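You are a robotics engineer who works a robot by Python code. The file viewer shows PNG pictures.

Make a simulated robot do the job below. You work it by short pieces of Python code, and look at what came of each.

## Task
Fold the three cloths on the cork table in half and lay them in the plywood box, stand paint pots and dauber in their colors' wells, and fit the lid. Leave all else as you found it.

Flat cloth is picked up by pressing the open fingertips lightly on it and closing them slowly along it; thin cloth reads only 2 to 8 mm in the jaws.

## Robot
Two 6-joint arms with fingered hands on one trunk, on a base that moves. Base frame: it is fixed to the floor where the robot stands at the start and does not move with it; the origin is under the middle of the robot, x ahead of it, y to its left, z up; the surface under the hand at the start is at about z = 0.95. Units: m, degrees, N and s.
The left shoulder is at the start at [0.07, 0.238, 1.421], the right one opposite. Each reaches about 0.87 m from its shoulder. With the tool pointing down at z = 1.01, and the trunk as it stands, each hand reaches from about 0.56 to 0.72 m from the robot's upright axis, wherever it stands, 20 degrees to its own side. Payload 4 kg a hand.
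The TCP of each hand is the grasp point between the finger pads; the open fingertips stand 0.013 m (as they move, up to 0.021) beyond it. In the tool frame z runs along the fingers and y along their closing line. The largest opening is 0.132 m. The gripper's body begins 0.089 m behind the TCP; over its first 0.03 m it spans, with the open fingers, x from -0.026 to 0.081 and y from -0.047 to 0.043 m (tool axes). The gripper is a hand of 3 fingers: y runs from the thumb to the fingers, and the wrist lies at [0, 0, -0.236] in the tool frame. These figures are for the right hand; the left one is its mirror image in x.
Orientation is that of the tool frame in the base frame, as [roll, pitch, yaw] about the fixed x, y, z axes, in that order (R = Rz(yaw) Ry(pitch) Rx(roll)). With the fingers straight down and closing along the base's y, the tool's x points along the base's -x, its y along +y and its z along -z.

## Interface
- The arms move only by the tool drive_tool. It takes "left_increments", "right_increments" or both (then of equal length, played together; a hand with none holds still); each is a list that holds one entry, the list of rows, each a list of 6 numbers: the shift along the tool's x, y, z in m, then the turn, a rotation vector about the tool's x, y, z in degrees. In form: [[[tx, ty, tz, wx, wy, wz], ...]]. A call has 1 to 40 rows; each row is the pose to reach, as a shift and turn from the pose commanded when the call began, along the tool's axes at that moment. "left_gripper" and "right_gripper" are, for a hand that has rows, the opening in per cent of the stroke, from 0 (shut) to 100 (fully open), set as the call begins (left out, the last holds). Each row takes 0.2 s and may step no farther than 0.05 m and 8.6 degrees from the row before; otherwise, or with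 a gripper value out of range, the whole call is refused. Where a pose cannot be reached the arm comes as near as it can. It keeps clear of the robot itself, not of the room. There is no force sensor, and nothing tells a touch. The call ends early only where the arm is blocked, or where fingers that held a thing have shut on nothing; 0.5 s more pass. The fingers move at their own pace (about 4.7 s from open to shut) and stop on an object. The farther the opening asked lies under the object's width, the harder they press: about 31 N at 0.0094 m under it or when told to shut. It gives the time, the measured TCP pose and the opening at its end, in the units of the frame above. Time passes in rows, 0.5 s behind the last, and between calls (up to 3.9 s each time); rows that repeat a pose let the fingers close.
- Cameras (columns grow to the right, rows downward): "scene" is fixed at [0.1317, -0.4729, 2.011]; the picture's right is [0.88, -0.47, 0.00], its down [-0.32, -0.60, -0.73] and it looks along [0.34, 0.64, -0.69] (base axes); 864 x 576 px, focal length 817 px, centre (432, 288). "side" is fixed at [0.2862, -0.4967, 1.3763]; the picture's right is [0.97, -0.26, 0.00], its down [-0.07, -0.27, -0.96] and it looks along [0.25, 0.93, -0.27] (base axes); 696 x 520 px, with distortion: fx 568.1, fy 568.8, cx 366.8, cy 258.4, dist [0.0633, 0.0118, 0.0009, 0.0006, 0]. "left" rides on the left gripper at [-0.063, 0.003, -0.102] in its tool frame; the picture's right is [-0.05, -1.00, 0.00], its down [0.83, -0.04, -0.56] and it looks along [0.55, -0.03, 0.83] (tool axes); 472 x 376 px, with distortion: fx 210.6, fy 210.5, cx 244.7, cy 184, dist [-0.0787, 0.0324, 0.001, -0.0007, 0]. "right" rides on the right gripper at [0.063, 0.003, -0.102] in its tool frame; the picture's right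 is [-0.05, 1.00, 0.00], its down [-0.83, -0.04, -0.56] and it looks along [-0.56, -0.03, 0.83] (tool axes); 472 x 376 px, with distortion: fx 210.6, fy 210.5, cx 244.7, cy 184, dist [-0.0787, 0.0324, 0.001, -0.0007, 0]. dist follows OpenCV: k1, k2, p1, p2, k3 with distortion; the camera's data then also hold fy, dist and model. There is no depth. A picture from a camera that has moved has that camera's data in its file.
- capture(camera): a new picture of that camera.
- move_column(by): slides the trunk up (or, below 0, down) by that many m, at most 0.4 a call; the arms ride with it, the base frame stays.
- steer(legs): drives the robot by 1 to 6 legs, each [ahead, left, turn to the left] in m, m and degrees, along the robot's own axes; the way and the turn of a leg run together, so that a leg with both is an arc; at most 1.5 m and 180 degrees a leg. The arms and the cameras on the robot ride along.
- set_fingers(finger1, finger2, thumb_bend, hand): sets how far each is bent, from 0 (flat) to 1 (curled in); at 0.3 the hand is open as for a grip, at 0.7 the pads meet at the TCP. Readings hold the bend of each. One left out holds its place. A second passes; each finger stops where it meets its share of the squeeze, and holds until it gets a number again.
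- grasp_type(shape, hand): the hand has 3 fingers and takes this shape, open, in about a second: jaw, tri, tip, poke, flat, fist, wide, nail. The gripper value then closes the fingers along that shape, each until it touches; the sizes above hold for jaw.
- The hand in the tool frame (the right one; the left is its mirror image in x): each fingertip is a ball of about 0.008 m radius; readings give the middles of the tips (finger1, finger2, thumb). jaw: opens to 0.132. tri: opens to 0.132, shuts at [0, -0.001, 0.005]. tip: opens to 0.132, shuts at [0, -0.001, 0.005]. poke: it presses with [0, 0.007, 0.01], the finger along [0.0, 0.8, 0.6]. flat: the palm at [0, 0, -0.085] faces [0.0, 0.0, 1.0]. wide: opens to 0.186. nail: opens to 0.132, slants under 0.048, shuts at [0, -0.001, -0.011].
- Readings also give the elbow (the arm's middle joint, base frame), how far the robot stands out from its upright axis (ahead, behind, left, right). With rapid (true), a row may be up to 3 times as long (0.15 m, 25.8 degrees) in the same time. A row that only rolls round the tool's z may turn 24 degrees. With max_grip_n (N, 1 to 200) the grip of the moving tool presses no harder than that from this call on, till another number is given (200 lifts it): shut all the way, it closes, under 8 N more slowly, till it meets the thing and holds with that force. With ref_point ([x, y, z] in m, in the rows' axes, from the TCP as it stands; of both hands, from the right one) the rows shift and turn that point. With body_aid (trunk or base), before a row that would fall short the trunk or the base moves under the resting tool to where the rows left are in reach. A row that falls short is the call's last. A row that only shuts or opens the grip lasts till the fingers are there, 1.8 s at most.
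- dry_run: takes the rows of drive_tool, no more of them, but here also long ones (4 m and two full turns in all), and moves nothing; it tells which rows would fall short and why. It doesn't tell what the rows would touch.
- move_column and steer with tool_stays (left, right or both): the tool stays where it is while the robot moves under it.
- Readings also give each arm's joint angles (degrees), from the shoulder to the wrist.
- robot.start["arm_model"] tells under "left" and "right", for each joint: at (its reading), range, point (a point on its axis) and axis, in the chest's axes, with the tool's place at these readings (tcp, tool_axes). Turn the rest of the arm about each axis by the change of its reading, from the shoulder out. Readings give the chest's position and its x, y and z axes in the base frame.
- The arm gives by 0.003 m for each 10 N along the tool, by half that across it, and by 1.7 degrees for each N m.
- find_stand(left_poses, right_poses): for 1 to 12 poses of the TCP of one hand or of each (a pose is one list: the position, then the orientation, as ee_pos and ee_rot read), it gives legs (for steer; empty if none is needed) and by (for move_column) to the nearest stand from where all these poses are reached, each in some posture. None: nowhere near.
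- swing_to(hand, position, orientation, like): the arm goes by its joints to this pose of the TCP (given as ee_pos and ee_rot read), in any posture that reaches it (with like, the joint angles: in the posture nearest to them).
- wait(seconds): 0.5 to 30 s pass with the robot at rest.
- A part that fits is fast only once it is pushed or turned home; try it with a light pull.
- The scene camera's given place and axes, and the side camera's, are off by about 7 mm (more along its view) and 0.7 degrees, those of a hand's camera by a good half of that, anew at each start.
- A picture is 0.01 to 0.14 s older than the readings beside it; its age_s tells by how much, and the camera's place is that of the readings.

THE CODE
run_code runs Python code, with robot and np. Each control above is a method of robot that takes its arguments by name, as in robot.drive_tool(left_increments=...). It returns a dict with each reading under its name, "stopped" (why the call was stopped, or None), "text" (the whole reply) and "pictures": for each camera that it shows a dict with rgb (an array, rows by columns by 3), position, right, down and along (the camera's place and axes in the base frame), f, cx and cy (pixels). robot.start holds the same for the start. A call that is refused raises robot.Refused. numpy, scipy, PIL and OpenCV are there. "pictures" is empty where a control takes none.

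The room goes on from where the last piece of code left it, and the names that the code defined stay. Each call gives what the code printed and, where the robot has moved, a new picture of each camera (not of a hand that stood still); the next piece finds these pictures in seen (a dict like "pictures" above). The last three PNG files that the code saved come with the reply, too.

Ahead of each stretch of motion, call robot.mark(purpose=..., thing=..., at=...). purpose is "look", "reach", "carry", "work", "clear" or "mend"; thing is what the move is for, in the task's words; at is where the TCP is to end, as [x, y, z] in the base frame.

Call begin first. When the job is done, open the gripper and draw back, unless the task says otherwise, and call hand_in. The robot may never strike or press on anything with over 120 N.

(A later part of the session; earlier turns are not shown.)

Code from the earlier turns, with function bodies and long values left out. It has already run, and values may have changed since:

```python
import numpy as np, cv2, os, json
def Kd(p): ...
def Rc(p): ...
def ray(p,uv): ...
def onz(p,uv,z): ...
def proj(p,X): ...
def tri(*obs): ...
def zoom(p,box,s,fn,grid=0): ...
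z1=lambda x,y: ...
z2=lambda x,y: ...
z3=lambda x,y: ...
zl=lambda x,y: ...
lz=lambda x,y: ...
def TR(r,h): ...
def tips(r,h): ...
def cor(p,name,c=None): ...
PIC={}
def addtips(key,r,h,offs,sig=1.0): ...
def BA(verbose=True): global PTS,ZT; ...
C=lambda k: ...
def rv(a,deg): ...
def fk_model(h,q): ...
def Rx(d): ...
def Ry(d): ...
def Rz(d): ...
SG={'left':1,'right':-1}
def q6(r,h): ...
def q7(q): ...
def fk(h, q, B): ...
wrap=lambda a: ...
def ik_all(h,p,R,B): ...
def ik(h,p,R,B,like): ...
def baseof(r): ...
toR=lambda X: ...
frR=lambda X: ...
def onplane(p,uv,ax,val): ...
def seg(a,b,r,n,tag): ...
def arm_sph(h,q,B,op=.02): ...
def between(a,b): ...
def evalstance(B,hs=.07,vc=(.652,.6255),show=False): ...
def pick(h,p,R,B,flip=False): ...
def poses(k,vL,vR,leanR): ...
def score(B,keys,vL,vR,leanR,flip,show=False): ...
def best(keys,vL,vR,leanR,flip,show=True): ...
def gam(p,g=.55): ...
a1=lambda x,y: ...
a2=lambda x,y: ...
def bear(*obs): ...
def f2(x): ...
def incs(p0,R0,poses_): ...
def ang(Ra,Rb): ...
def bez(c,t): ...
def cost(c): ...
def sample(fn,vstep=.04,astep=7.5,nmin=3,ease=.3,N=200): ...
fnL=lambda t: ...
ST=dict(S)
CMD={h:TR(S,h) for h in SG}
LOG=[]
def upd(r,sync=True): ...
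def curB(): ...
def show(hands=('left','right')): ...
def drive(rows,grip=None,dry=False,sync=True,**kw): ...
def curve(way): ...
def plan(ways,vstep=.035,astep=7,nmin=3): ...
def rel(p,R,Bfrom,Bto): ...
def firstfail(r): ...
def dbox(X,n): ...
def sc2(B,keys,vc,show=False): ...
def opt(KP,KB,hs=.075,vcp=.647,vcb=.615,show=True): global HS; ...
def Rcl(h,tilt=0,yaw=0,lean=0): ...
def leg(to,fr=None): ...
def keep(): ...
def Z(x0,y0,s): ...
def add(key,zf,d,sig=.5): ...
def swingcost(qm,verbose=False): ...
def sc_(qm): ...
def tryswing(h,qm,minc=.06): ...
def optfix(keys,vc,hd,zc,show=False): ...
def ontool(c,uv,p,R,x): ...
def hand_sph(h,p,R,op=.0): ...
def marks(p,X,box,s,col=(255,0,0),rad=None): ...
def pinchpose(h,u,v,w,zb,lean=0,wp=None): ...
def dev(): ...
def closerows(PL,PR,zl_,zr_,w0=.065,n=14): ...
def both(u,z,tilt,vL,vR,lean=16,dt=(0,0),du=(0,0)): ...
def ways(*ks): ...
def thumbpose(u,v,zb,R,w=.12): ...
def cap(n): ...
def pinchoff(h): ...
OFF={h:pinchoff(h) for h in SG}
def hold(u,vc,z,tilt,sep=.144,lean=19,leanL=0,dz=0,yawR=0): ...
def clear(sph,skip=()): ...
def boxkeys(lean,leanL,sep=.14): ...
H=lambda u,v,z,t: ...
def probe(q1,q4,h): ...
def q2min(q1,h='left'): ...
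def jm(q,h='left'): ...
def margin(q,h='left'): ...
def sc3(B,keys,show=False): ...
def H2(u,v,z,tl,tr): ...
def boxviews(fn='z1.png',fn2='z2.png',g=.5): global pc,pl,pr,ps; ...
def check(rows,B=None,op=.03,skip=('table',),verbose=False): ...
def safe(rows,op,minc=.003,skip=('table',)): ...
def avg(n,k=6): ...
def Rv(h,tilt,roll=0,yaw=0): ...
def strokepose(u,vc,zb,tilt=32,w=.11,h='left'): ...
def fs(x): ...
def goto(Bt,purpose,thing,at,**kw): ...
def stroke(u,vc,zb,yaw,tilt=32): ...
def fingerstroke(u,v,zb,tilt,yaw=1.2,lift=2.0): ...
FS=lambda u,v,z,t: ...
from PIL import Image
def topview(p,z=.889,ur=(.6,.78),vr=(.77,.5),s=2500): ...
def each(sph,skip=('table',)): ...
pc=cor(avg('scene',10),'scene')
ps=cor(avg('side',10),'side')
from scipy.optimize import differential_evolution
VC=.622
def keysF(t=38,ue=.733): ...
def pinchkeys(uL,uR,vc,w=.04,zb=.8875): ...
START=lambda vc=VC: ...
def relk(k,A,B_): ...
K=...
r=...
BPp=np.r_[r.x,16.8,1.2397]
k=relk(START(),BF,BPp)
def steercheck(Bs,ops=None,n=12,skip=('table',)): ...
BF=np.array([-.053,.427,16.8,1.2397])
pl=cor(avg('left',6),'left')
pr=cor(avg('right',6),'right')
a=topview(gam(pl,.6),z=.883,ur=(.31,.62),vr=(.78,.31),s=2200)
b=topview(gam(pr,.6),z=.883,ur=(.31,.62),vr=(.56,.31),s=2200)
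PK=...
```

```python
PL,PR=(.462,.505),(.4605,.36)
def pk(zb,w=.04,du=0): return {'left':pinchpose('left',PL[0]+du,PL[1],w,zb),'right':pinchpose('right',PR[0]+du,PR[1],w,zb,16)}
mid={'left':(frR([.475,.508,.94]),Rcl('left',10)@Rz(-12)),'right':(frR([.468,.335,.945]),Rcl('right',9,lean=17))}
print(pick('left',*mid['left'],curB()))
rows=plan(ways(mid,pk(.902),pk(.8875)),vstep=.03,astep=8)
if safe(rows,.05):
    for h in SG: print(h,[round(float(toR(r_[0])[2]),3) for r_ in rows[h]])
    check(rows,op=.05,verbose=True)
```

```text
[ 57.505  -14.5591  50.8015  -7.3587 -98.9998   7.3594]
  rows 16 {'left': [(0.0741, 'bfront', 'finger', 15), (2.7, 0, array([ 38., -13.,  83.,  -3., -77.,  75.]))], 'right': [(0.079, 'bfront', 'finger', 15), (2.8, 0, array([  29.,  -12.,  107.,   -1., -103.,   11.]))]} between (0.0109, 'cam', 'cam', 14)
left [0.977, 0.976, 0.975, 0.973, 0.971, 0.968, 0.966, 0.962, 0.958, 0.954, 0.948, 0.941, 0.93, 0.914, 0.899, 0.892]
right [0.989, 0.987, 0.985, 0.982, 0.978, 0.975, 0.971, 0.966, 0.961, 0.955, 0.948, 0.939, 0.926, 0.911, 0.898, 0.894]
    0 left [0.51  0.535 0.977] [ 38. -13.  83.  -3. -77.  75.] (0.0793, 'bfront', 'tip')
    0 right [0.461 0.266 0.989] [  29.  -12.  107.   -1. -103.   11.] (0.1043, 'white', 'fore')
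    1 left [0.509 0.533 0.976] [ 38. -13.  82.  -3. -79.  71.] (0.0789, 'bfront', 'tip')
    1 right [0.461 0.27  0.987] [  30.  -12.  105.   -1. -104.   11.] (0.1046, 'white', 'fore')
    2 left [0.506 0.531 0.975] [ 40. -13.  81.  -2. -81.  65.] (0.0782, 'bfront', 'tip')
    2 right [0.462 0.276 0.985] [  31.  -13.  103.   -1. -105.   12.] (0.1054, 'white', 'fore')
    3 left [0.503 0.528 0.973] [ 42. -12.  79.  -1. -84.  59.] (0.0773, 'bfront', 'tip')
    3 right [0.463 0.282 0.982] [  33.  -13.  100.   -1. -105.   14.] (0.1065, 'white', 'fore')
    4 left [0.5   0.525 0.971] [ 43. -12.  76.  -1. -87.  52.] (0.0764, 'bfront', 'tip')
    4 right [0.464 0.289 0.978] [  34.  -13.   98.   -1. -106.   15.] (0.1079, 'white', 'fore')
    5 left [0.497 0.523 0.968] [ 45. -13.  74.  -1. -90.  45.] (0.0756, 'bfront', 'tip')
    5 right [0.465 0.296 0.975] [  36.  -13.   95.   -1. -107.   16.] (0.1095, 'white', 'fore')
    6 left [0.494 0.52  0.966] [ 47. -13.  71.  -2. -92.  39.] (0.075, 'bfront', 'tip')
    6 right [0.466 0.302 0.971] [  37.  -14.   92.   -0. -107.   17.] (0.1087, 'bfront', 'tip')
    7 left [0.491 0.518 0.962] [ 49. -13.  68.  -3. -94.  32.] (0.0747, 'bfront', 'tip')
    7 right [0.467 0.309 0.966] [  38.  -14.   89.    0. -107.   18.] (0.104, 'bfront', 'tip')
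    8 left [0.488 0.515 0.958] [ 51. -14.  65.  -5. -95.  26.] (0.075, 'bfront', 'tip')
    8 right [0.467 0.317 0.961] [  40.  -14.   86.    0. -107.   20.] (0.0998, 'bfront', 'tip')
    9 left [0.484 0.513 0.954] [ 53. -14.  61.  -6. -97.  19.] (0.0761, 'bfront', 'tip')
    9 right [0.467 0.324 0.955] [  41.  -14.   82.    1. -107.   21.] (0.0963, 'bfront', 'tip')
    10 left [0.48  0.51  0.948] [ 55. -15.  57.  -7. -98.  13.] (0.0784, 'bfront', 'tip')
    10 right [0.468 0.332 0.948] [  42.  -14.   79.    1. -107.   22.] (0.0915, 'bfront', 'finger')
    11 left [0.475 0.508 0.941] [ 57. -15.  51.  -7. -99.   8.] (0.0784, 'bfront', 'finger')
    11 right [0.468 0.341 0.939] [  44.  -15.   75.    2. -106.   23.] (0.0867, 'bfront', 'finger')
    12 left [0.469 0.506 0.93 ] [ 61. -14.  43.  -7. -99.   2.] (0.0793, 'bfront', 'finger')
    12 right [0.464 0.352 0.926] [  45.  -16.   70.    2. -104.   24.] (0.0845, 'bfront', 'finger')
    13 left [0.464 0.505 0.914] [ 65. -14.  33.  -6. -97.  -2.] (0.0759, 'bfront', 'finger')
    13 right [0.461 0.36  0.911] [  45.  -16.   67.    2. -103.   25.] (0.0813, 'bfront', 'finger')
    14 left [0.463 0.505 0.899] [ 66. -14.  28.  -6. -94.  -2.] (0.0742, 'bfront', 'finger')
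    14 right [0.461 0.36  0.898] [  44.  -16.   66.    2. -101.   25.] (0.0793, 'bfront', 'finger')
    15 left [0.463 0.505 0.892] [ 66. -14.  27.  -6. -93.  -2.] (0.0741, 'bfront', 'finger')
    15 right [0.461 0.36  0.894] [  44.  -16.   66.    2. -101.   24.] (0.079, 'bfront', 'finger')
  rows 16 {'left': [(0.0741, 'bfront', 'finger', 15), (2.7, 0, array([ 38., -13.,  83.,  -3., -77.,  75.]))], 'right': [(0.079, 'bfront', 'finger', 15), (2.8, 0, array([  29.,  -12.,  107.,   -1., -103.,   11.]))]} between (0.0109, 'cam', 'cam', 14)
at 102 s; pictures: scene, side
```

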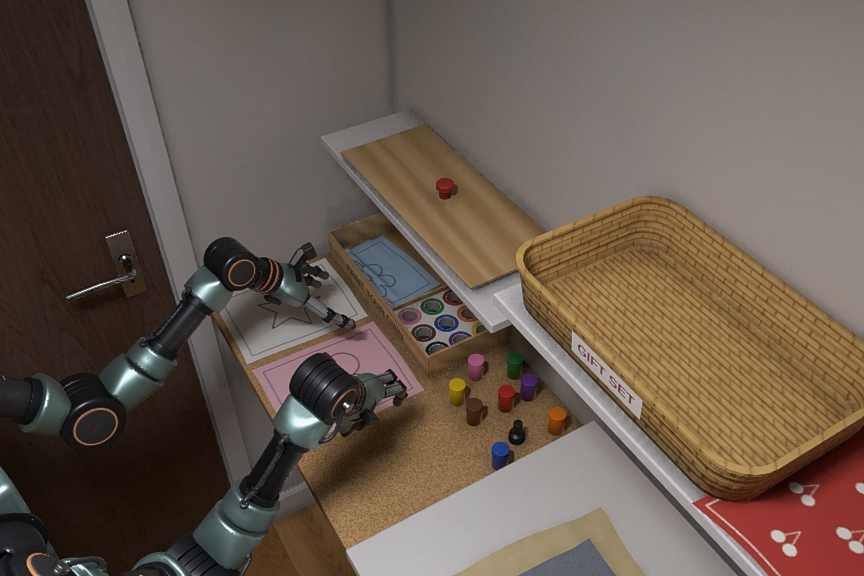

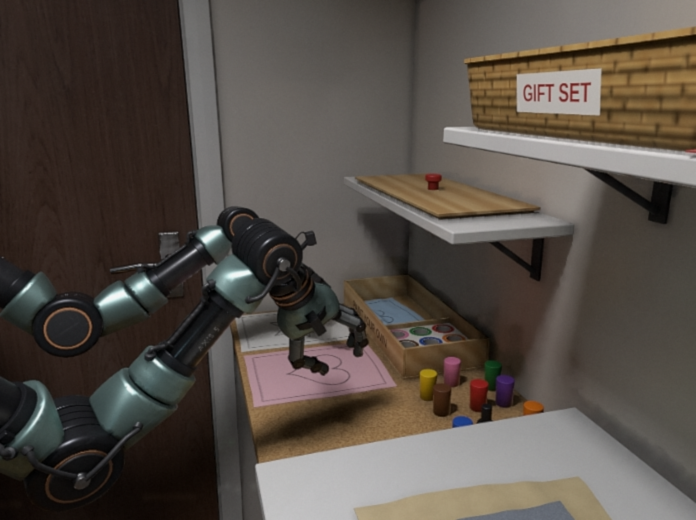

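```python
robot.mark(purpose='reach',thing='pink cloth',at=[float(x) for x in rows['left'][-1][0]])
drive(rows,grip={'left':.04},sync=False); show(); dev(); keep()
```

```text
t 105.5 stopped None base [-0.1888, 0.2399, 16.9] chest [-0.1818  0.2389 16.9237  1.2399]
  left room [0.4633 0.5049 0.8944] z-axis [ 0.009 -0.002 -1.   ] y-axis [1.    0.002 0.009] open 0.0406 q [ 67.5 -13.6  24.5  -5.1 -91.9  -2. ] tips [[-0.0124, 0.0281, 0.0048], [0.0122, 0.0266, 0.0053], [0.0007, -0.0282, 0.0044]]
  right room [0.4599 0.3603 0.8968] z-axis [ 0.064  0.278 -0.958] y-axis [ 0.998 -0.     0.067] open 0.0411 q [  44.2  -15.8   66.     1.8 -100.8   24.6] tips [[0.0121, 0.0276, 0.005], [-0.0118, 0.0278, 0.0048], [-0.0002, -0.0292, 0.004]]
   left meas-cmd mm [ 0.6 -0.1  2.2] deg [-0.1  0.1  0.1] tips [[0.4914, 0.4926, 0.8899], [0.4899, 0.5172, 0.8893], [0.4351, 0.5056, 0.8898]]
   right meas-cmd mm [-0.9  0.3  3.1] deg [ 0.1  0.1 -0. ] tips [[0.4875, 0.3733, 0.8972], [0.4882, 0.3503, 0.8908], [0.431, 0.3612, 0.891]]
kept 18 ['scene', 'right', 'left', 'side']
at 106 s; pictures: scene, right, left, side
```

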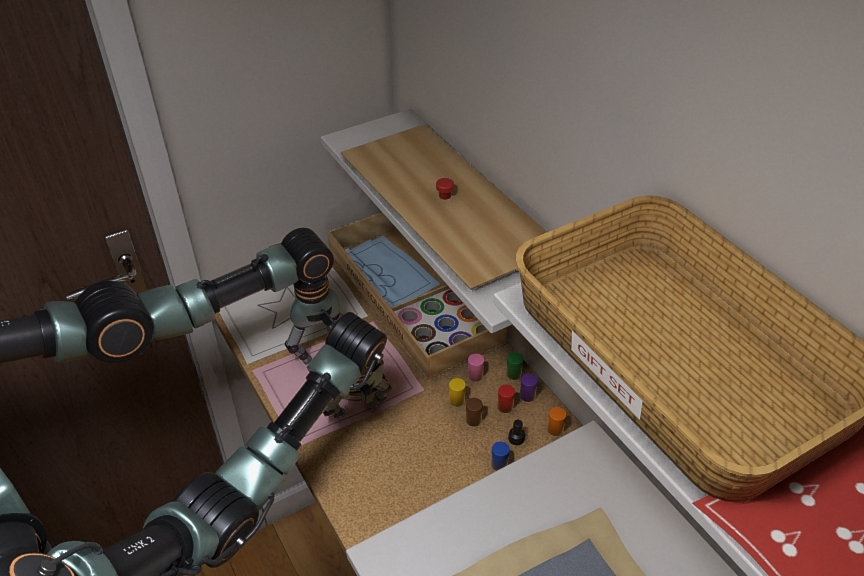

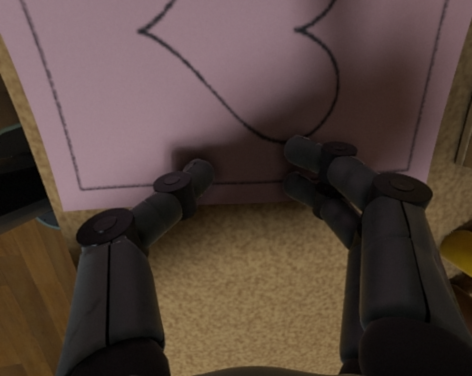

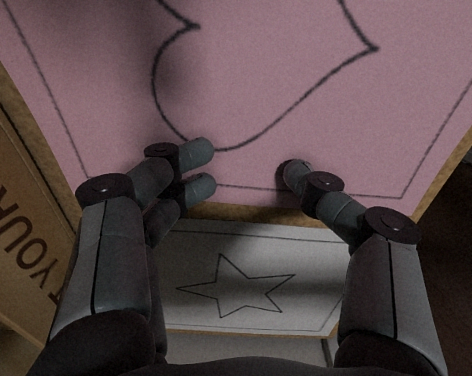

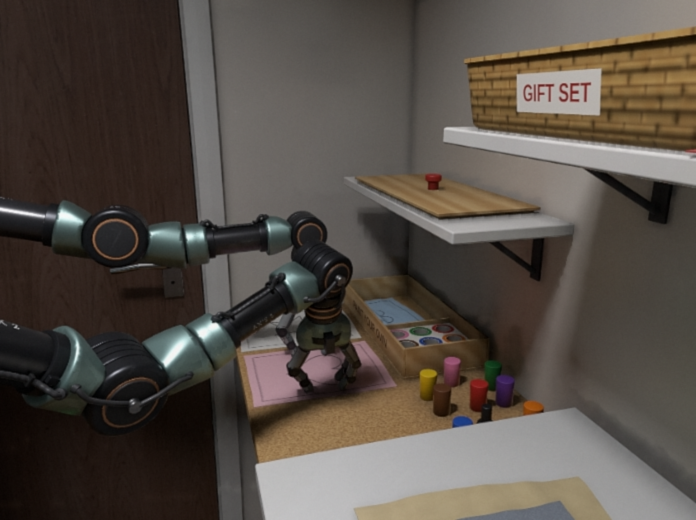

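```python
rows=closerows(PL,PR,.8875,.888,w0=.04,n=14)
if safe(rows,.04):
    robot.mark(purpose='reach',thing='pink cloth',at=[float(x) for x in rows['left'][-1][0]])
    drive(rows,grip={'left':0,'right':0},sync=False); show(); dev(); keep()
```

```text
rows 14 {'left': [(0.0763, 'bfront', 'finger', 0), (8.4, 3, array([ 66., -14.,  27.,  -6., -93.,  -2.]))], 'right': [(0.0817, 'bfront', 'finger', 0), (2.0, 13, array([ 42., -17.,  69.,  -0., -99.,  24.]))]} between (0.0117, 'cam', 'cam', 0)
t 108.8 stopped None base [-0.1887, 0.2399, 16.9] chest [-0.1815  0.2392 16.9127  1.2396]
  left room [0.4631 0.505  0.8926] z-axis [ 0.016  0.    -1.   ] y-axis [1.    0.002 0.016] open 0.0 q [ 65.8 -13.7  27.4  -5.6 -92.8  -2.2] tips [[-0.0125, -0.0084, 0.0011], [0.0119, -0.0077, 0.0008], [-0.0001, 0.0067, -0.0024]]
  right room [0.4607 0.3606 0.8983] z-axis [ 0.111  0.276 -0.955] y-axis [0.993 0.002 0.116] open 0.0 q [ 42.4 -16.8  69.2  -0.5 -99.9  23.4] tips [[0.0118, 0.002, 0.0055], [-0.0125, 0.0017, 0.0055], [-0.0001, -0.0064, 0.0054]]
   left meas-cmd mm [ 0.4 -0.   0.4] deg [-0.   0.1  0.1] tips [[0.4547, 0.4924, 0.8914], [0.4553, 0.5168, 0.8917], [0.4697, 0.5049, 0.8951]]
   right meas-cmd mm [0.1 0.6 4.1] deg [ 0.  -0.2  0.1] tips [[0.4629, 0.3735, 0.8965], [0.4634, 0.3501, 0.8898], [0.4549, 0.362, 0.8924]]
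kept 19 ['scene', 'right', 'left', 'side']
at 109 s; pictures: scene, right, left, side
```

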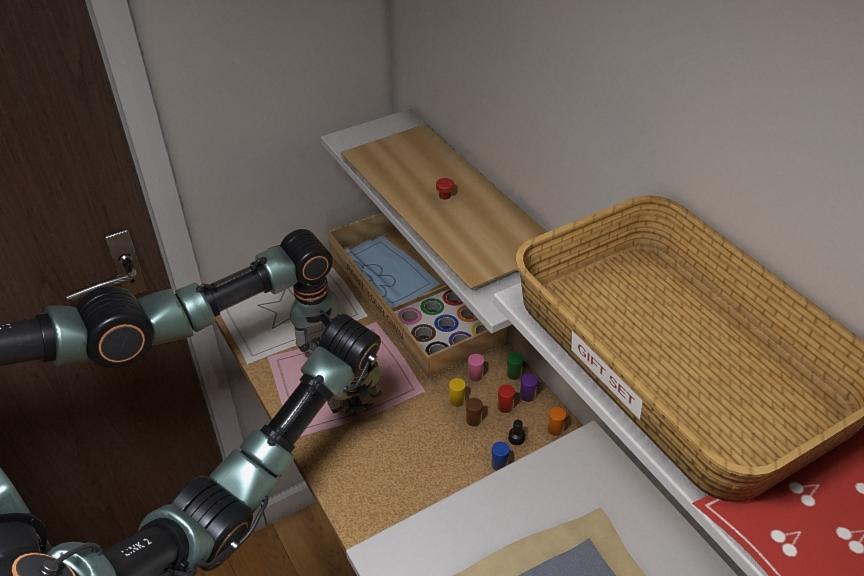

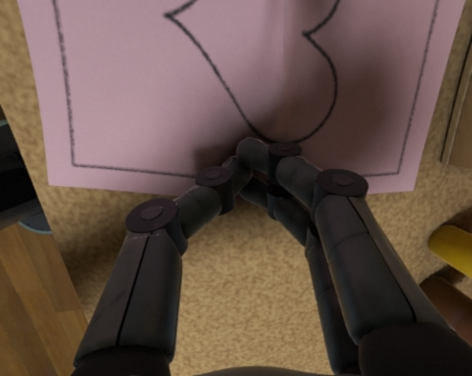

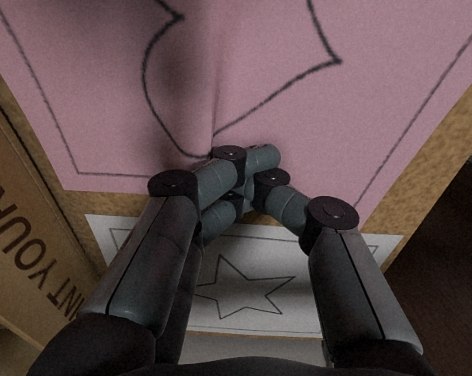

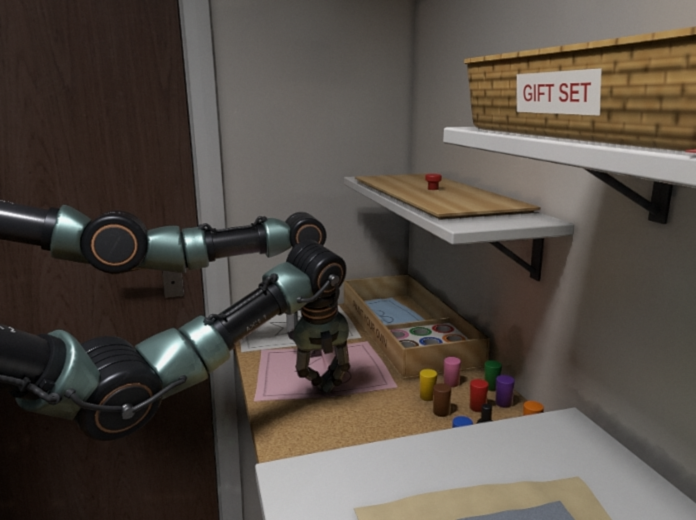

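```python
def views(ur=(.31,.62),vr=(.58,.30),z=.883):
    global pl,pr,ps,pc
    pl=cor(avg('left',6),'left'); pr=cor(avg('right',6),'right'); ps=cor(avg('side',6),'side'); pc=cor(avg('scene',6),'scene')
    o=[]
    for p in(pl,pr):
        im=topview(gam(p,.55),z=z,ur=ur,vr=vr,s=2800)
        for u,v in PK: cv2.circle(im,(int((vr[0]-v)*2800),int((ur[1]-u)*2800)),4,(255,0,0),1)
        o.append(im)
    Image.fromarray(np.hstack(o)).save('z1.png')
views()
Image.fromarray(np.hstack([np.array(Image.fromarray(gam(p,.5)['rgb'][90:260,160:340]).resize((900,850),Image.BICUBIC)) for p in(pl,pr)])).save('z2.png')
zoom(gam(ps,.55),(240,325,410,415),8,'z3.png',10)
r=robot.capture(camera='left'); print({k:v for k,v in r.items() if 'finger' in k or 'open' in k})
```

```text
{}
at 114 s; pictures: z1.png, z2.png, z3.png
```

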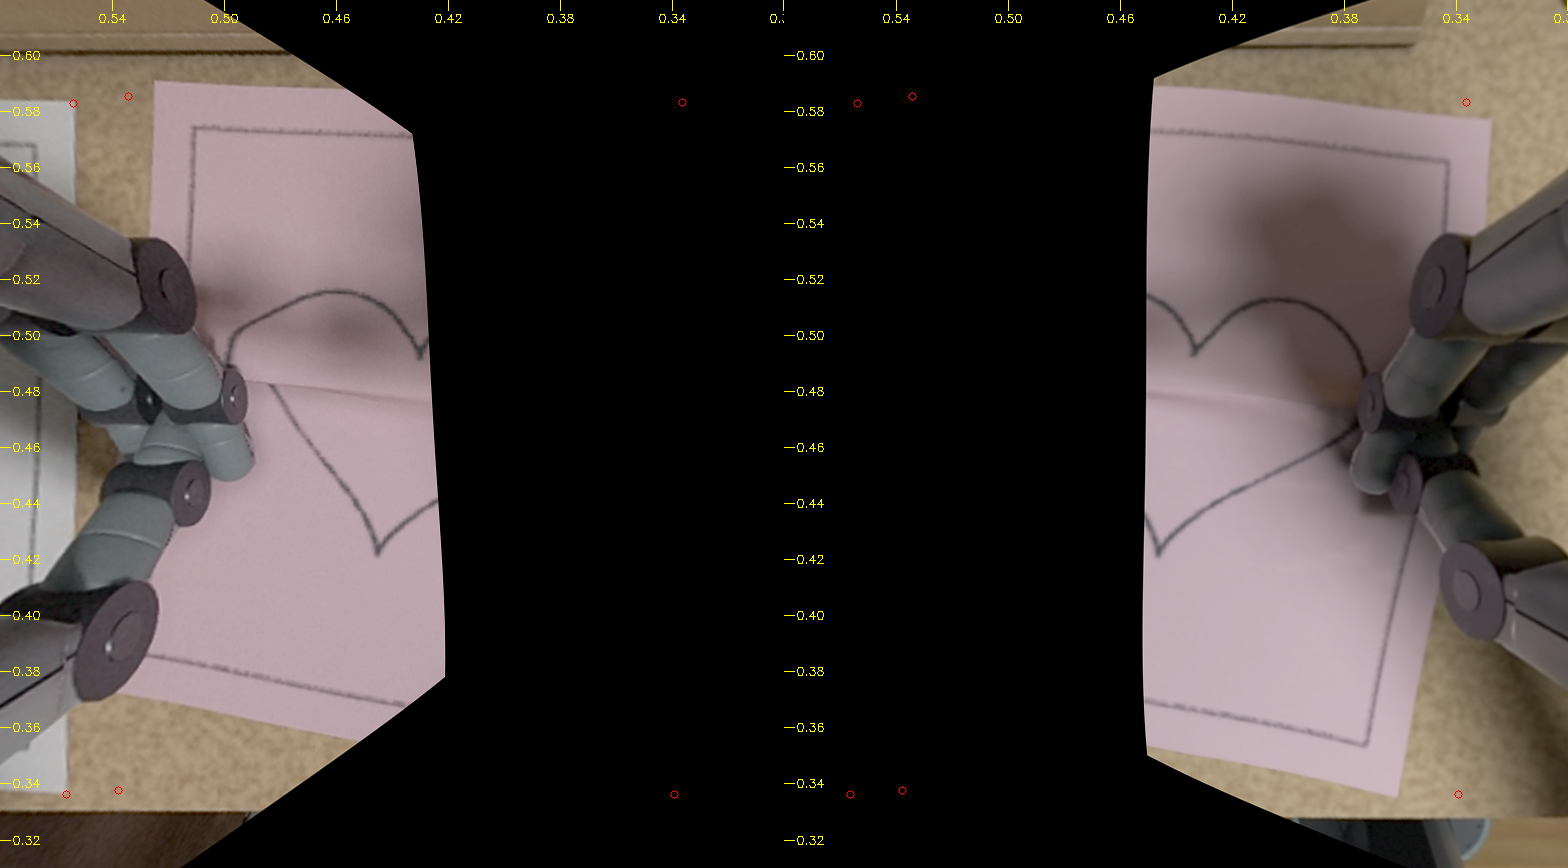

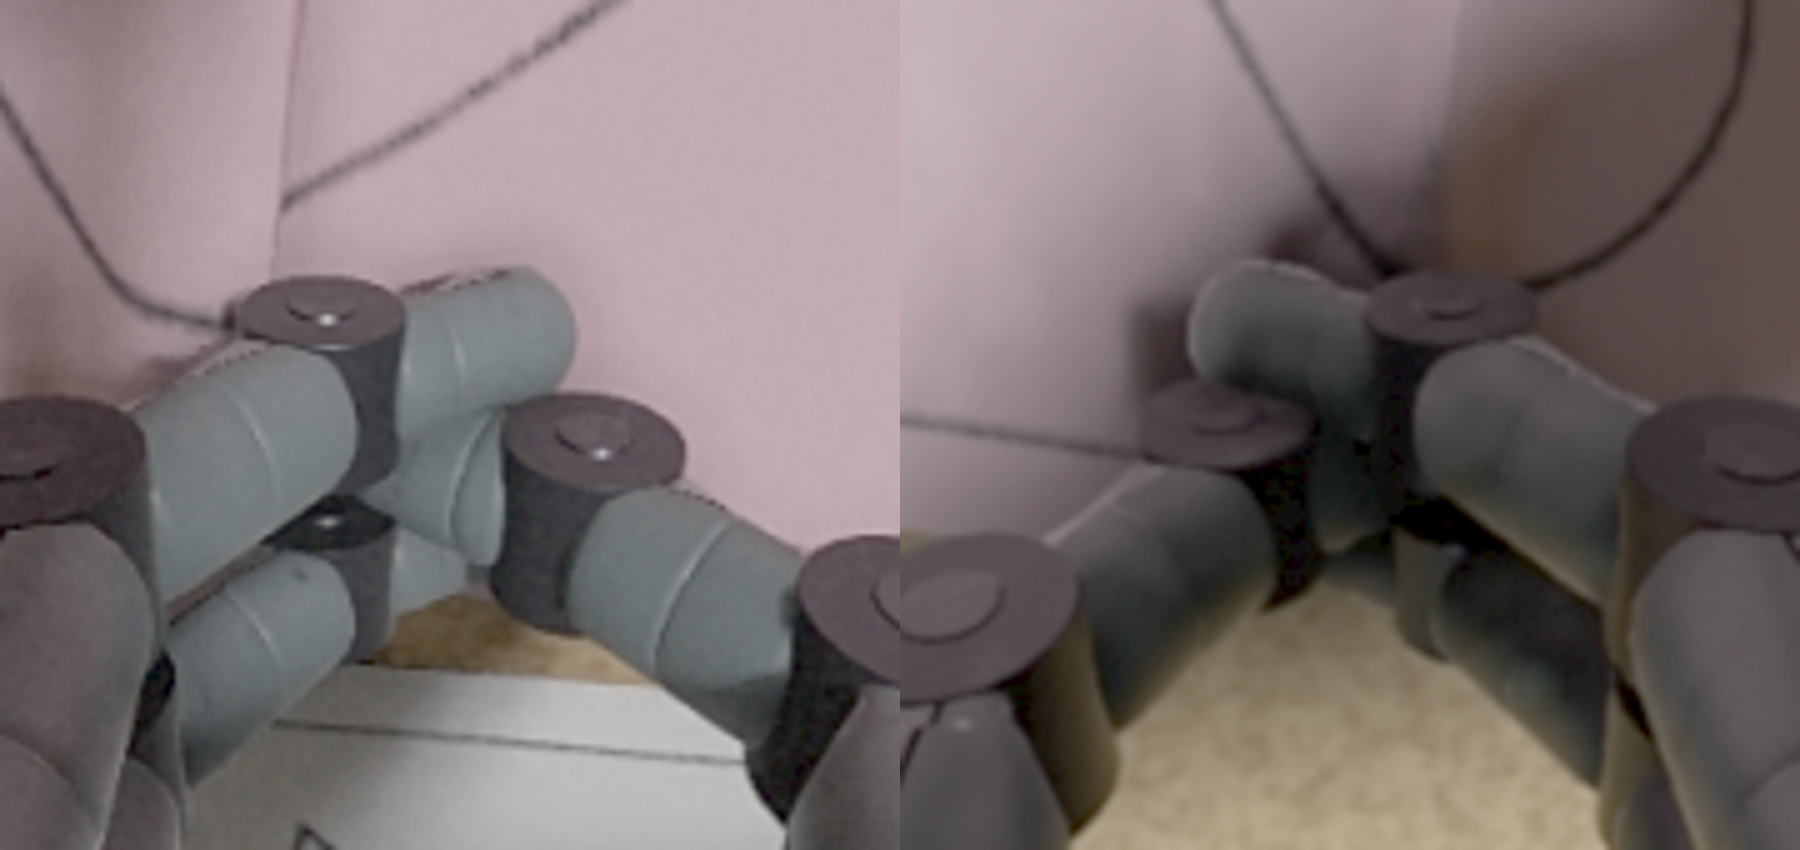

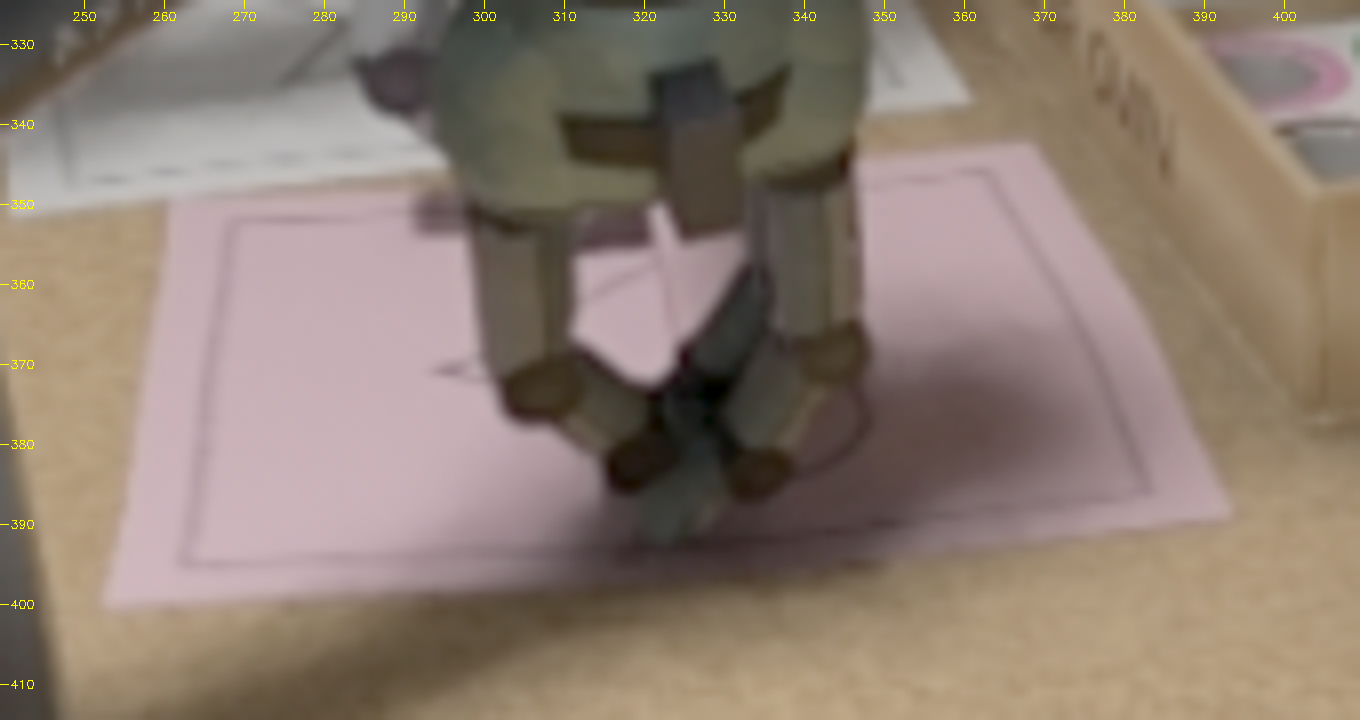

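```python
def crop(k,box=(130,40,370,260),s=2.6,g=.5):
    p=C(k); im=np.array(Image.fromarray(gam(p,g)['rgb'][box[1]:box[3],box[0]:box[2]]).resize((int((box[2]-box[0])*s),int((box[3]-box[1])*s)),Image.BICUBIC)); cv2.putText(im,k,(5,20),0,.7,(255,255,0),2); return im
print([k for k in PIC if k[0] in '456789' and not k[1].isdigit()])
Image.fromarray(np.vstack([np.hstack([crop('5left'),crop('5right'),crop('6right')]),np.hstack([crop('6left'),crop('9left'),crop('10left')])])).save('z1.png')
for L in LOG:
    if 16<L['time']<26: print(L['time'],[(toR(tips(L,h)).round(4).tolist(),L[h+'_opening'],L[h+'_fingertips']) for h in SG])
print([k for k in ST if 'bend' in k or 'finger' in k],[ST[k] for k in ST if 'bend' in k])
print(robot.start['text'][:3000])
```

```text
['4scene', '4right', '4left', '4side', '5scene', '5right', '5left', '5side', '6scene', '6right', '6left', '6side', '7scene', '7right', '7left', '7side', '8scene', '8right', '8left', '8side', '9scene', '9right', '9left', '9side']
16.5 [([[0.5018, 0.2879, 0.9312], [0.5012, 0.3109, 0.932], [0.4192, 0.299, 0.9315]], 0.065, [[-0.0115, 0.0403, 0.0056], [0.0115, 0.0397, 0.0049], [-0.0004, -0.0423, 0.0042]]), ([[0.4993, 0.1597, 0.9382], [0.5003, 0.137, 0.931], [0.4182, 0.1476, 0.93]], 0.0653, [[0.0117, 0.04, 0.0042], [-0.0121, 0.0405, 0.0049], [-0.0007, -0.0415, 0.0049]])]
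18.2 [([[0.5037, 0.2859, 0.8891], [0.5031, 0.3089, 0.8897], [0.4211, 0.297, 0.8899]], 0.0647, [[-0.0115, 0.0403, 0.0056], [0.0115, 0.0397, 0.0049], [-0.0004, -0.0423, 0.0042]]), ([[0.5009, 0.1585, 0.8978], [0.5016, 0.1358, 0.8906], [0.42, 0.1477, 0.8906]], 0.0642, [[0.0117, 0.04, 0.0042], [-0.0121, 0.0405, 0.0049], [0.0, -0.0411, 0.0045]])]
21.5 [([[0.4703, 0.2848, 0.8901], [0.4676, 0.3092, 0.8897], [0.4313, 0.2973, 0.8901]], 0.0224, [[-0.0123, 0.0063, 0.005], [0.0121, 0.0037, 0.0053], [0.0002, -0.0327, 0.0041]]), ([[0.4669, 0.1596, 0.8969], [0.48, 0.137, 0.8907], [0.4227, 0.1474, 0.8917]], 0.0289, [[0.0123, 0.0016, 0.0065], [-0.0114, 0.0141, 0.0074], [0.0001, -0.0429, 0.0042]])]
25.2 [([[0.4788, 0.2856, 0.9443], [0.4784, 0.3096, 0.9446], [0.4667, 0.2973, 0.9442]], 0.0, [[-0.0119, 0.004, 0.0057], [0.0121, 0.0037, 0.0053], [-0.0002, -0.008, 0.0042]]), ([[0.468, 0.1578, 0.9502], [0.4688, 0.1352, 0.9437], [0.4573, 0.1465, 0.9441]], 0.0086, [[0.012, -0.0097, 0.0003], [-0.0115, -0.0097, 0.0005], [-0.0002, -0.0211, 0.0016]])]
['left_bend', 'left_fingertips', 'right_bend', 'right_fingertips'] [[0.77, 0.77, 0.88], [0.72, 0.73, 0.7]]
time: 0.0
left_ee_pos: [0.4032, 0.4689, 1.3302]
left_ee_rot: [-179.8, -0.1, 179.9]
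left_opening: 0.1318
left_shape: jaw
left_bend: [0.3, 0.3, 0.3]
left_fingertips: [[-0.0118, 0.0738, 0.0053], [0.0123, 0.0737, 0.0052], [-0.0004, -0.0752, 0.0044]]
left_joint angles: [4.7, 117.5, 0.0, 106.7, -62.2, 86.9, -75.4]
left_elbow: [0.088, 0.522, 1.572]
right_ee_pos: [0.6192, -0.0476, 0.9862]
right_ee_rot: [-180.0, -0.1, -180.0]
right_opening: 0.1318
right_shape: jaw
right_bend: [0.3, 0.3, 0.3]
right_fingertips: [[0.0123, 0.0742, 0.0043], [-0.0119, 0.0733, 0.0052], [-0.0003, -0.0755, 0.0033]]
right_joint angles: [46.6, -19.5, 0.0, 45.0, -13.2, -93.1, -76.3]
right_elbow: [0.31, -0.131, 1.236]
trunk travel left (down, up): [-0.867, 0.073]
robot x, y, heading: [-0.0008, 0.0036, 0.2]
stands out: [0.66, 0.24, 0.6, 0.3]
chest position: [0.0036, 0.0022, 1.421]
chest axes: [[1.0, 0.0, -0.0026], [0.0, 1.0, -0.0016], [0.0026, 0.0016, 1.0]]
at 114 s; pictures: z1.png
```

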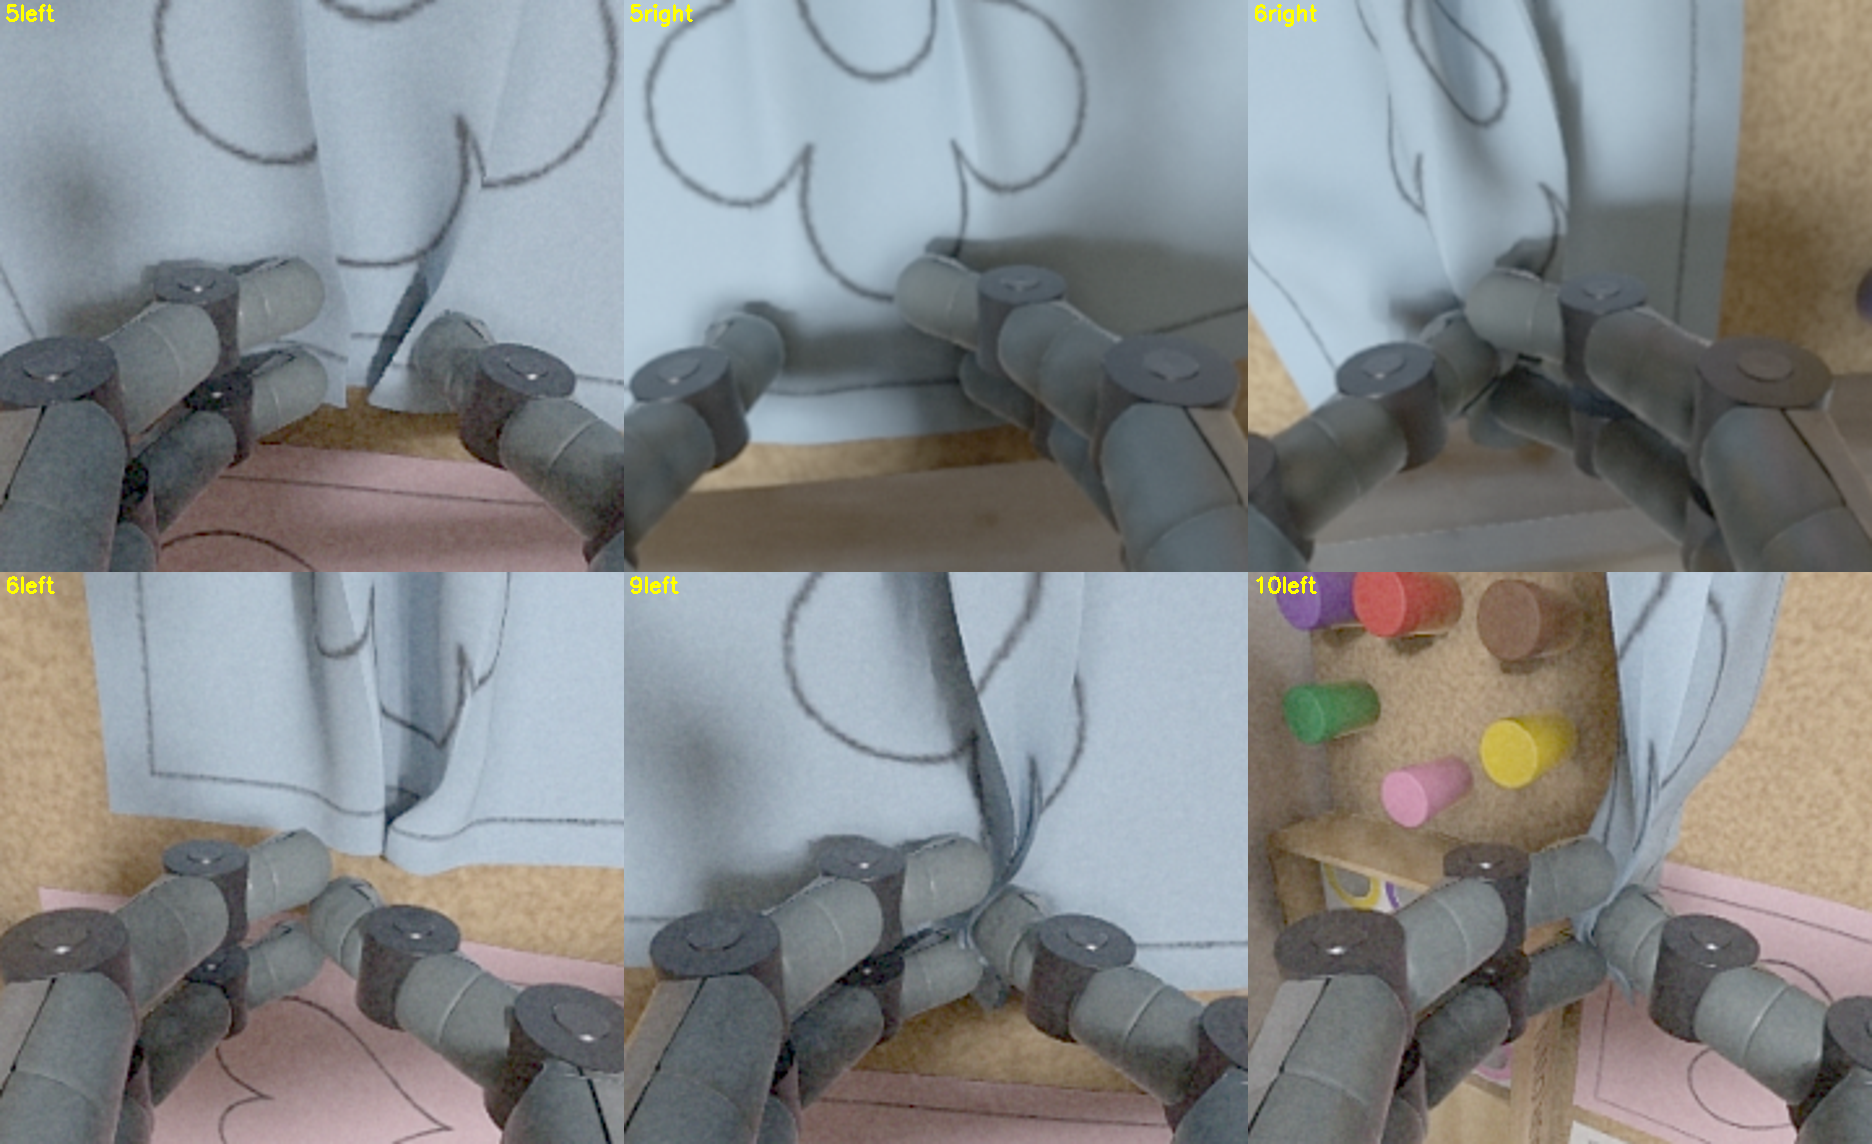

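```python
rows={'left':[],'right':[]}
for i in range(1,15):
    w=float(np.clip(-.012+.028*.2*i,0,.055))
    rows['left'].append(pinchpose('left',*PL,w,.8878)); rows['right'].append(pinchpose('right',*PR,w,.8885,16))
if safe(rows,.055):
    robot.mark(purpose='mend',thing='pink cloth',at=[float(x) for x in rows['left'][-1][0]])
    drive(rows,grip={'left':.055,'right':.055},sync=False); show(); dev(); keep(); views()
```

```text
rows 14 {'left': [(0.0729, 'bfront', 'finger', 10), (8.3, 0, array([ 65., -14.,  28.,  -6., -93.,  -2.]))], 'right': [(0.0771, 'bfront', 'finger', 11), (1.9, 0, array([  42.,  -17.,   69.,   -0., -100.,   23.]))]} between (0.0114, 'cam', 'cam', 11)
t 120.7 stopped None base [-0.1888, 0.2399, 16.9] chest [-0.1813  0.2386 16.9237  1.2397]
  left room [0.4636 0.5046 0.8943] z-axis [ 0.01   0.002 -1.   ] y-axis [1.    0.003 0.01 ] open 0.0556 q [ 66.8 -13.7  25.8  -5.4 -92.4  -2. ] tips [[-0.012, 0.0356, 0.0052], [0.0115, 0.0355, 0.0053], [0.0011, -0.0362, 0.0039]]
  right room [0.461  0.3588 0.897 ] z-axis [ 0.052  0.273 -0.961] y-axis [0.998 0.003 0.055] open 0.0549 q [  45.   -15.5   64.8    2.2 -101.3   24.7] tips [[0.0118, 0.0359, 0.0056], [-0.0118, 0.036, 0.0043], [0.0001, -0.0369, 0.0045]]
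   left meas-cmd mm [ 0.9 -0.4  1.8] deg [ 0.1 -0.1  0.2] tips [[0.4993, 0.4928, 0.8895], [0.4992, 0.5163, 0.8894], [0.4275, 0.5056, 0.89]]
   right meas-cmd mm [ 0.1 -1.2  2.3] deg [-0.2 -0.1  0.2] tips [[0.4969, 0.3718, 0.8968], [0.4974, 0.3488, 0.8917], [0.4244, 0.36, 0.8907]]
kept 20 ['scene', 'right', 'left', 'side']
at 121 s; pictures: scene, right, left, side, z1.png
```

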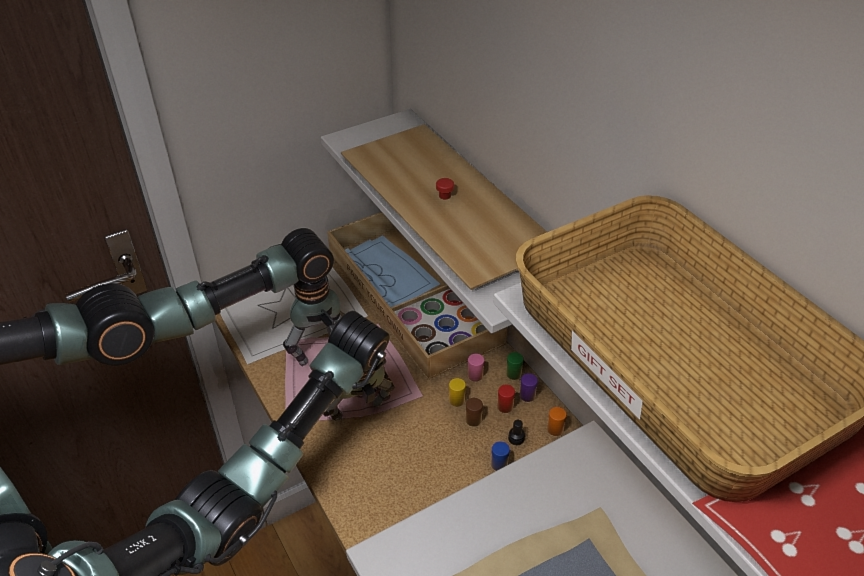

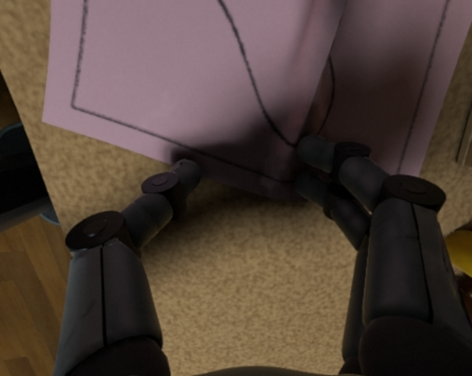

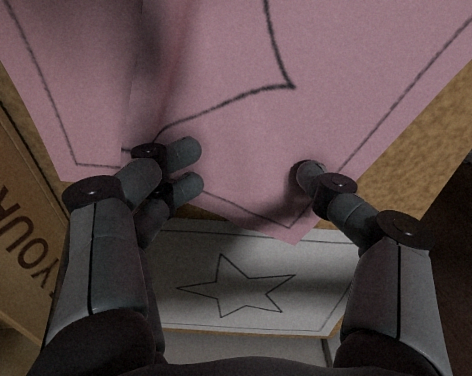

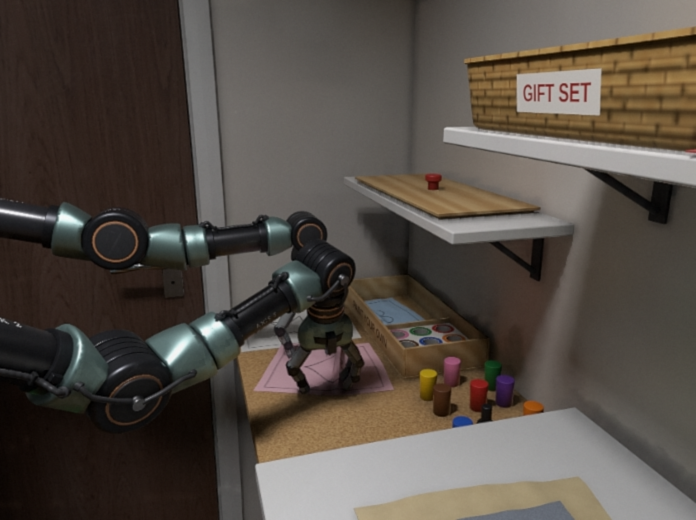

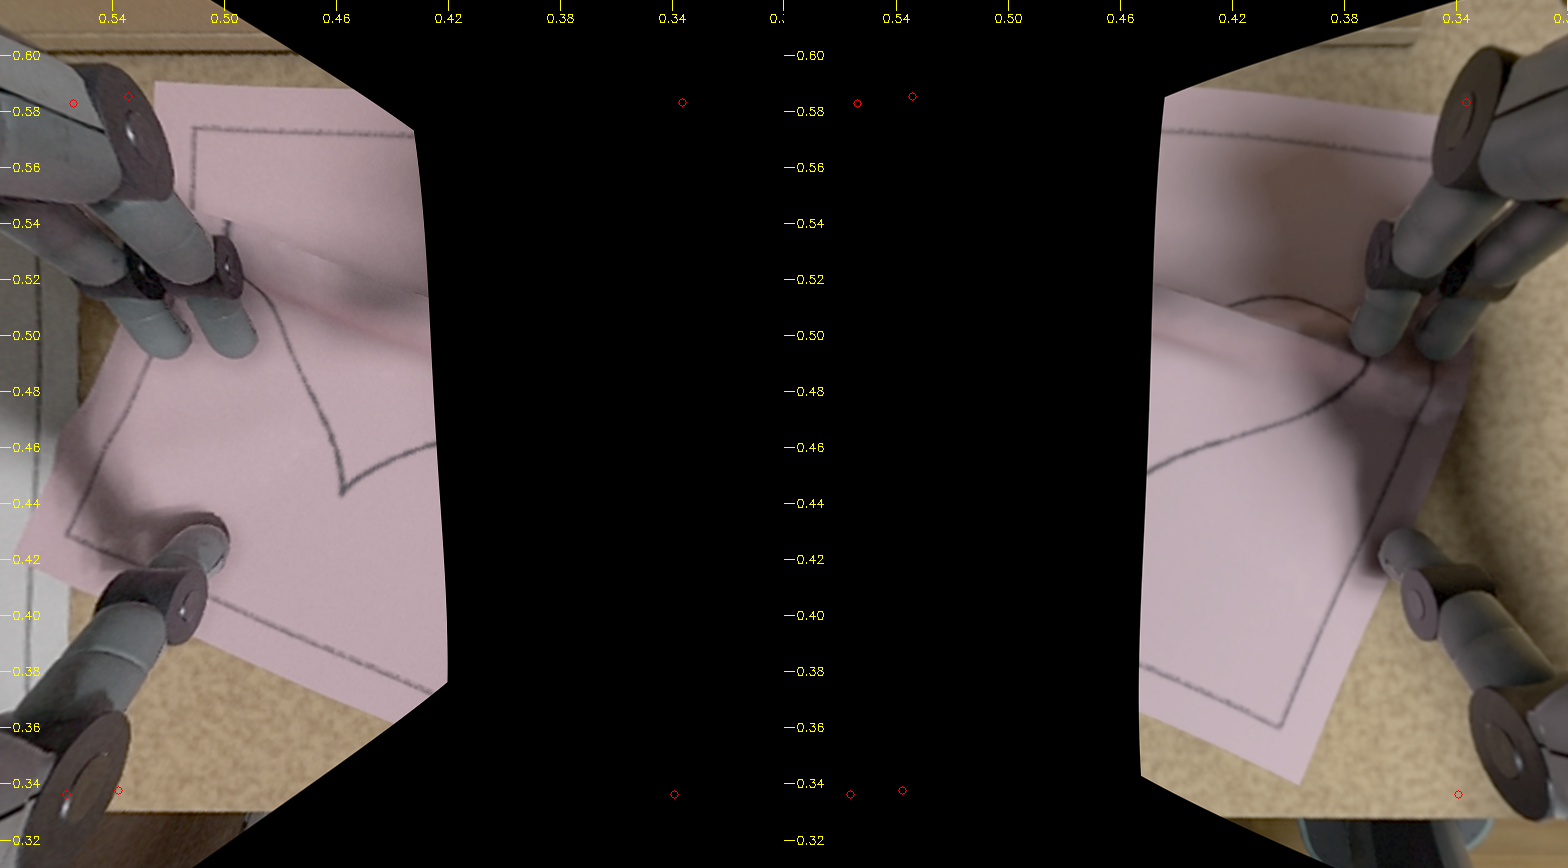

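```python
a0,b0=np.array([.3395,.3955]),np.array([.4195,.5755]); a1,b1=np.array([.3315,.343]),np.array([.337,.540])
th=np.degrees(np.arctan2(*(b1-a1)[::-1])-np.arctan2(*(b0-a0)[::-1])); M=Rz(th)[:2,:2]
t_=(a1+b1)/2-M@(a0+b0)/2; piv=np.linalg.solve(np.eye(2)-M,t_); print(th,piv)
pv=frR([*piv,0]); p0,R0=CMD['left']
fr_=[.03,.12,.27,.44,.61,.77,.9,.98,1]
rows={'left':[(pv+Rz(th*f)@(p0-pv),Rz(th*f)@R0) for f in fr_]}
pr1=pinchpose('right',.457,.325,.055,.903,16); pr0=CMD['right']
rows['right']=[(pr0[0]+np.r_[(pr1[0]-pr0[0])[:2]*f,(pr1[0]-pr0[0])[2]*g],pr1[1]) for f,g in zip([0,.15,.4,.65,.85,.97,1,1,1],[.4,.75,.95,1,1,1,1,1,1])]
print(toR(rows['left'][-1][0]))
ok=safe(rows,.055); 
```

```text
22.363276032846933 [0.4682 0.349 ]
[0.4038 0.4912 0.8925]
  rows 9 {'left': [(0.0746, 'bfront', 'finger', 0), (1.1, 8, array([  47.,  -17.,   62.,  -13., -109.,   16.]))], 'right': [(0.0776, 'bfront', 'finger', 0), (3.9, 0, array([  45.,  -16.,   65.,    2., -102.,   25.]))]} between (0.0132, 'cam', 'cam', 0)
at 121 s; pictures: scene, side
```

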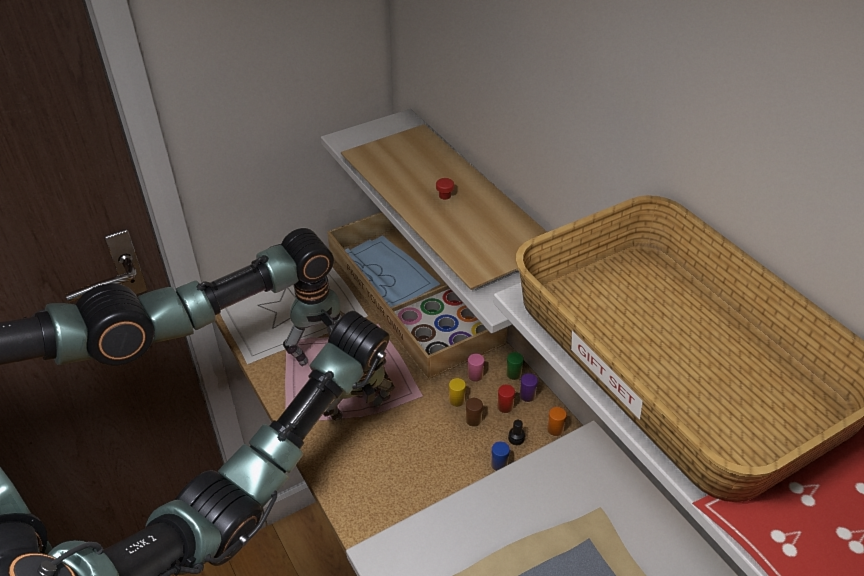

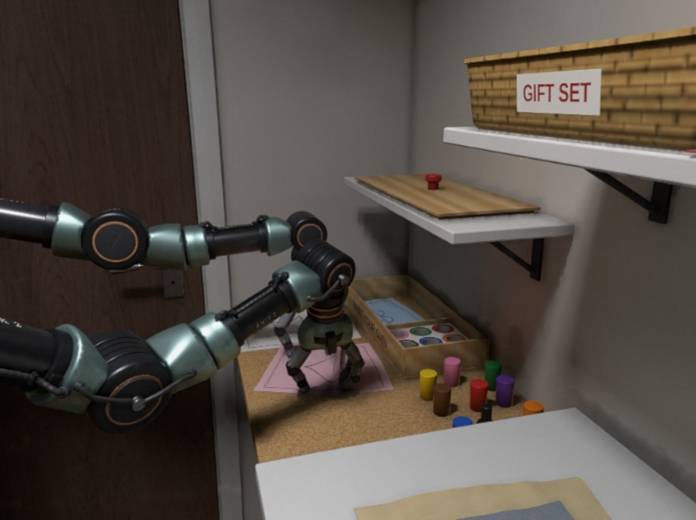

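```python
robot.mark(purpose='mend',thing='pink cloth',at=[float(x) for x in rows['left'][-1][0]])
drive(rows,sync=False); show(); dev(); keep(); views()
zoom(gam(ps,.55),(240,325,410,415),8,'z3.png',10)
```

```text
t 123.0 stopped None base [-0.1888, 0.2399, 16.9] chest [-0.1808  0.2392 16.9237  1.2397]
  left room [0.404  0.4916 0.8947] z-axis [ 0.011  0.005 -1.   ] y-axis [0.924 0.383 0.012] open 0.0538 q [  46.7  -17.1   62.7  -12.7 -109.4   16.2] tips [[-0.012, 0.0356, 0.0052], [0.0127, 0.0354, 0.0051], [0.0002, -0.0351, 0.0045]]
  right room [0.4571 0.325  0.909 ] z-axis [ 0.055  0.274 -0.96 ] y-axis [0.998 0.001 0.057] open 0.0554 q [  42.3  -12.6   72.9    4.3 -106.5   23.3] tips [[0.0118, 0.0359, 0.0056], [-0.0118, 0.036, 0.0043], [0.0001, -0.0369, 0.0045]]
   left meas-cmd mm [0.3 0.4 2.2] deg [ 0.1 -0.2  0.1] tips [[0.4416, 0.4942, 0.8899], [0.4319, 0.5169, 0.89], [0.3716, 0.4784, 0.8898]]
   right meas-cmd mm [-0.3  0.  -0.2] deg [-0.1 -0.2  0.1] tips [[0.4931, 0.338, 0.9089], [0.4935, 0.3149, 0.9037], [0.4205, 0.3263, 0.9026]]
kept 21 ['scene', 'right', 'left', 'side']
at 123 s; pictures: scene, right, left, side, z1.png, z3.png
```

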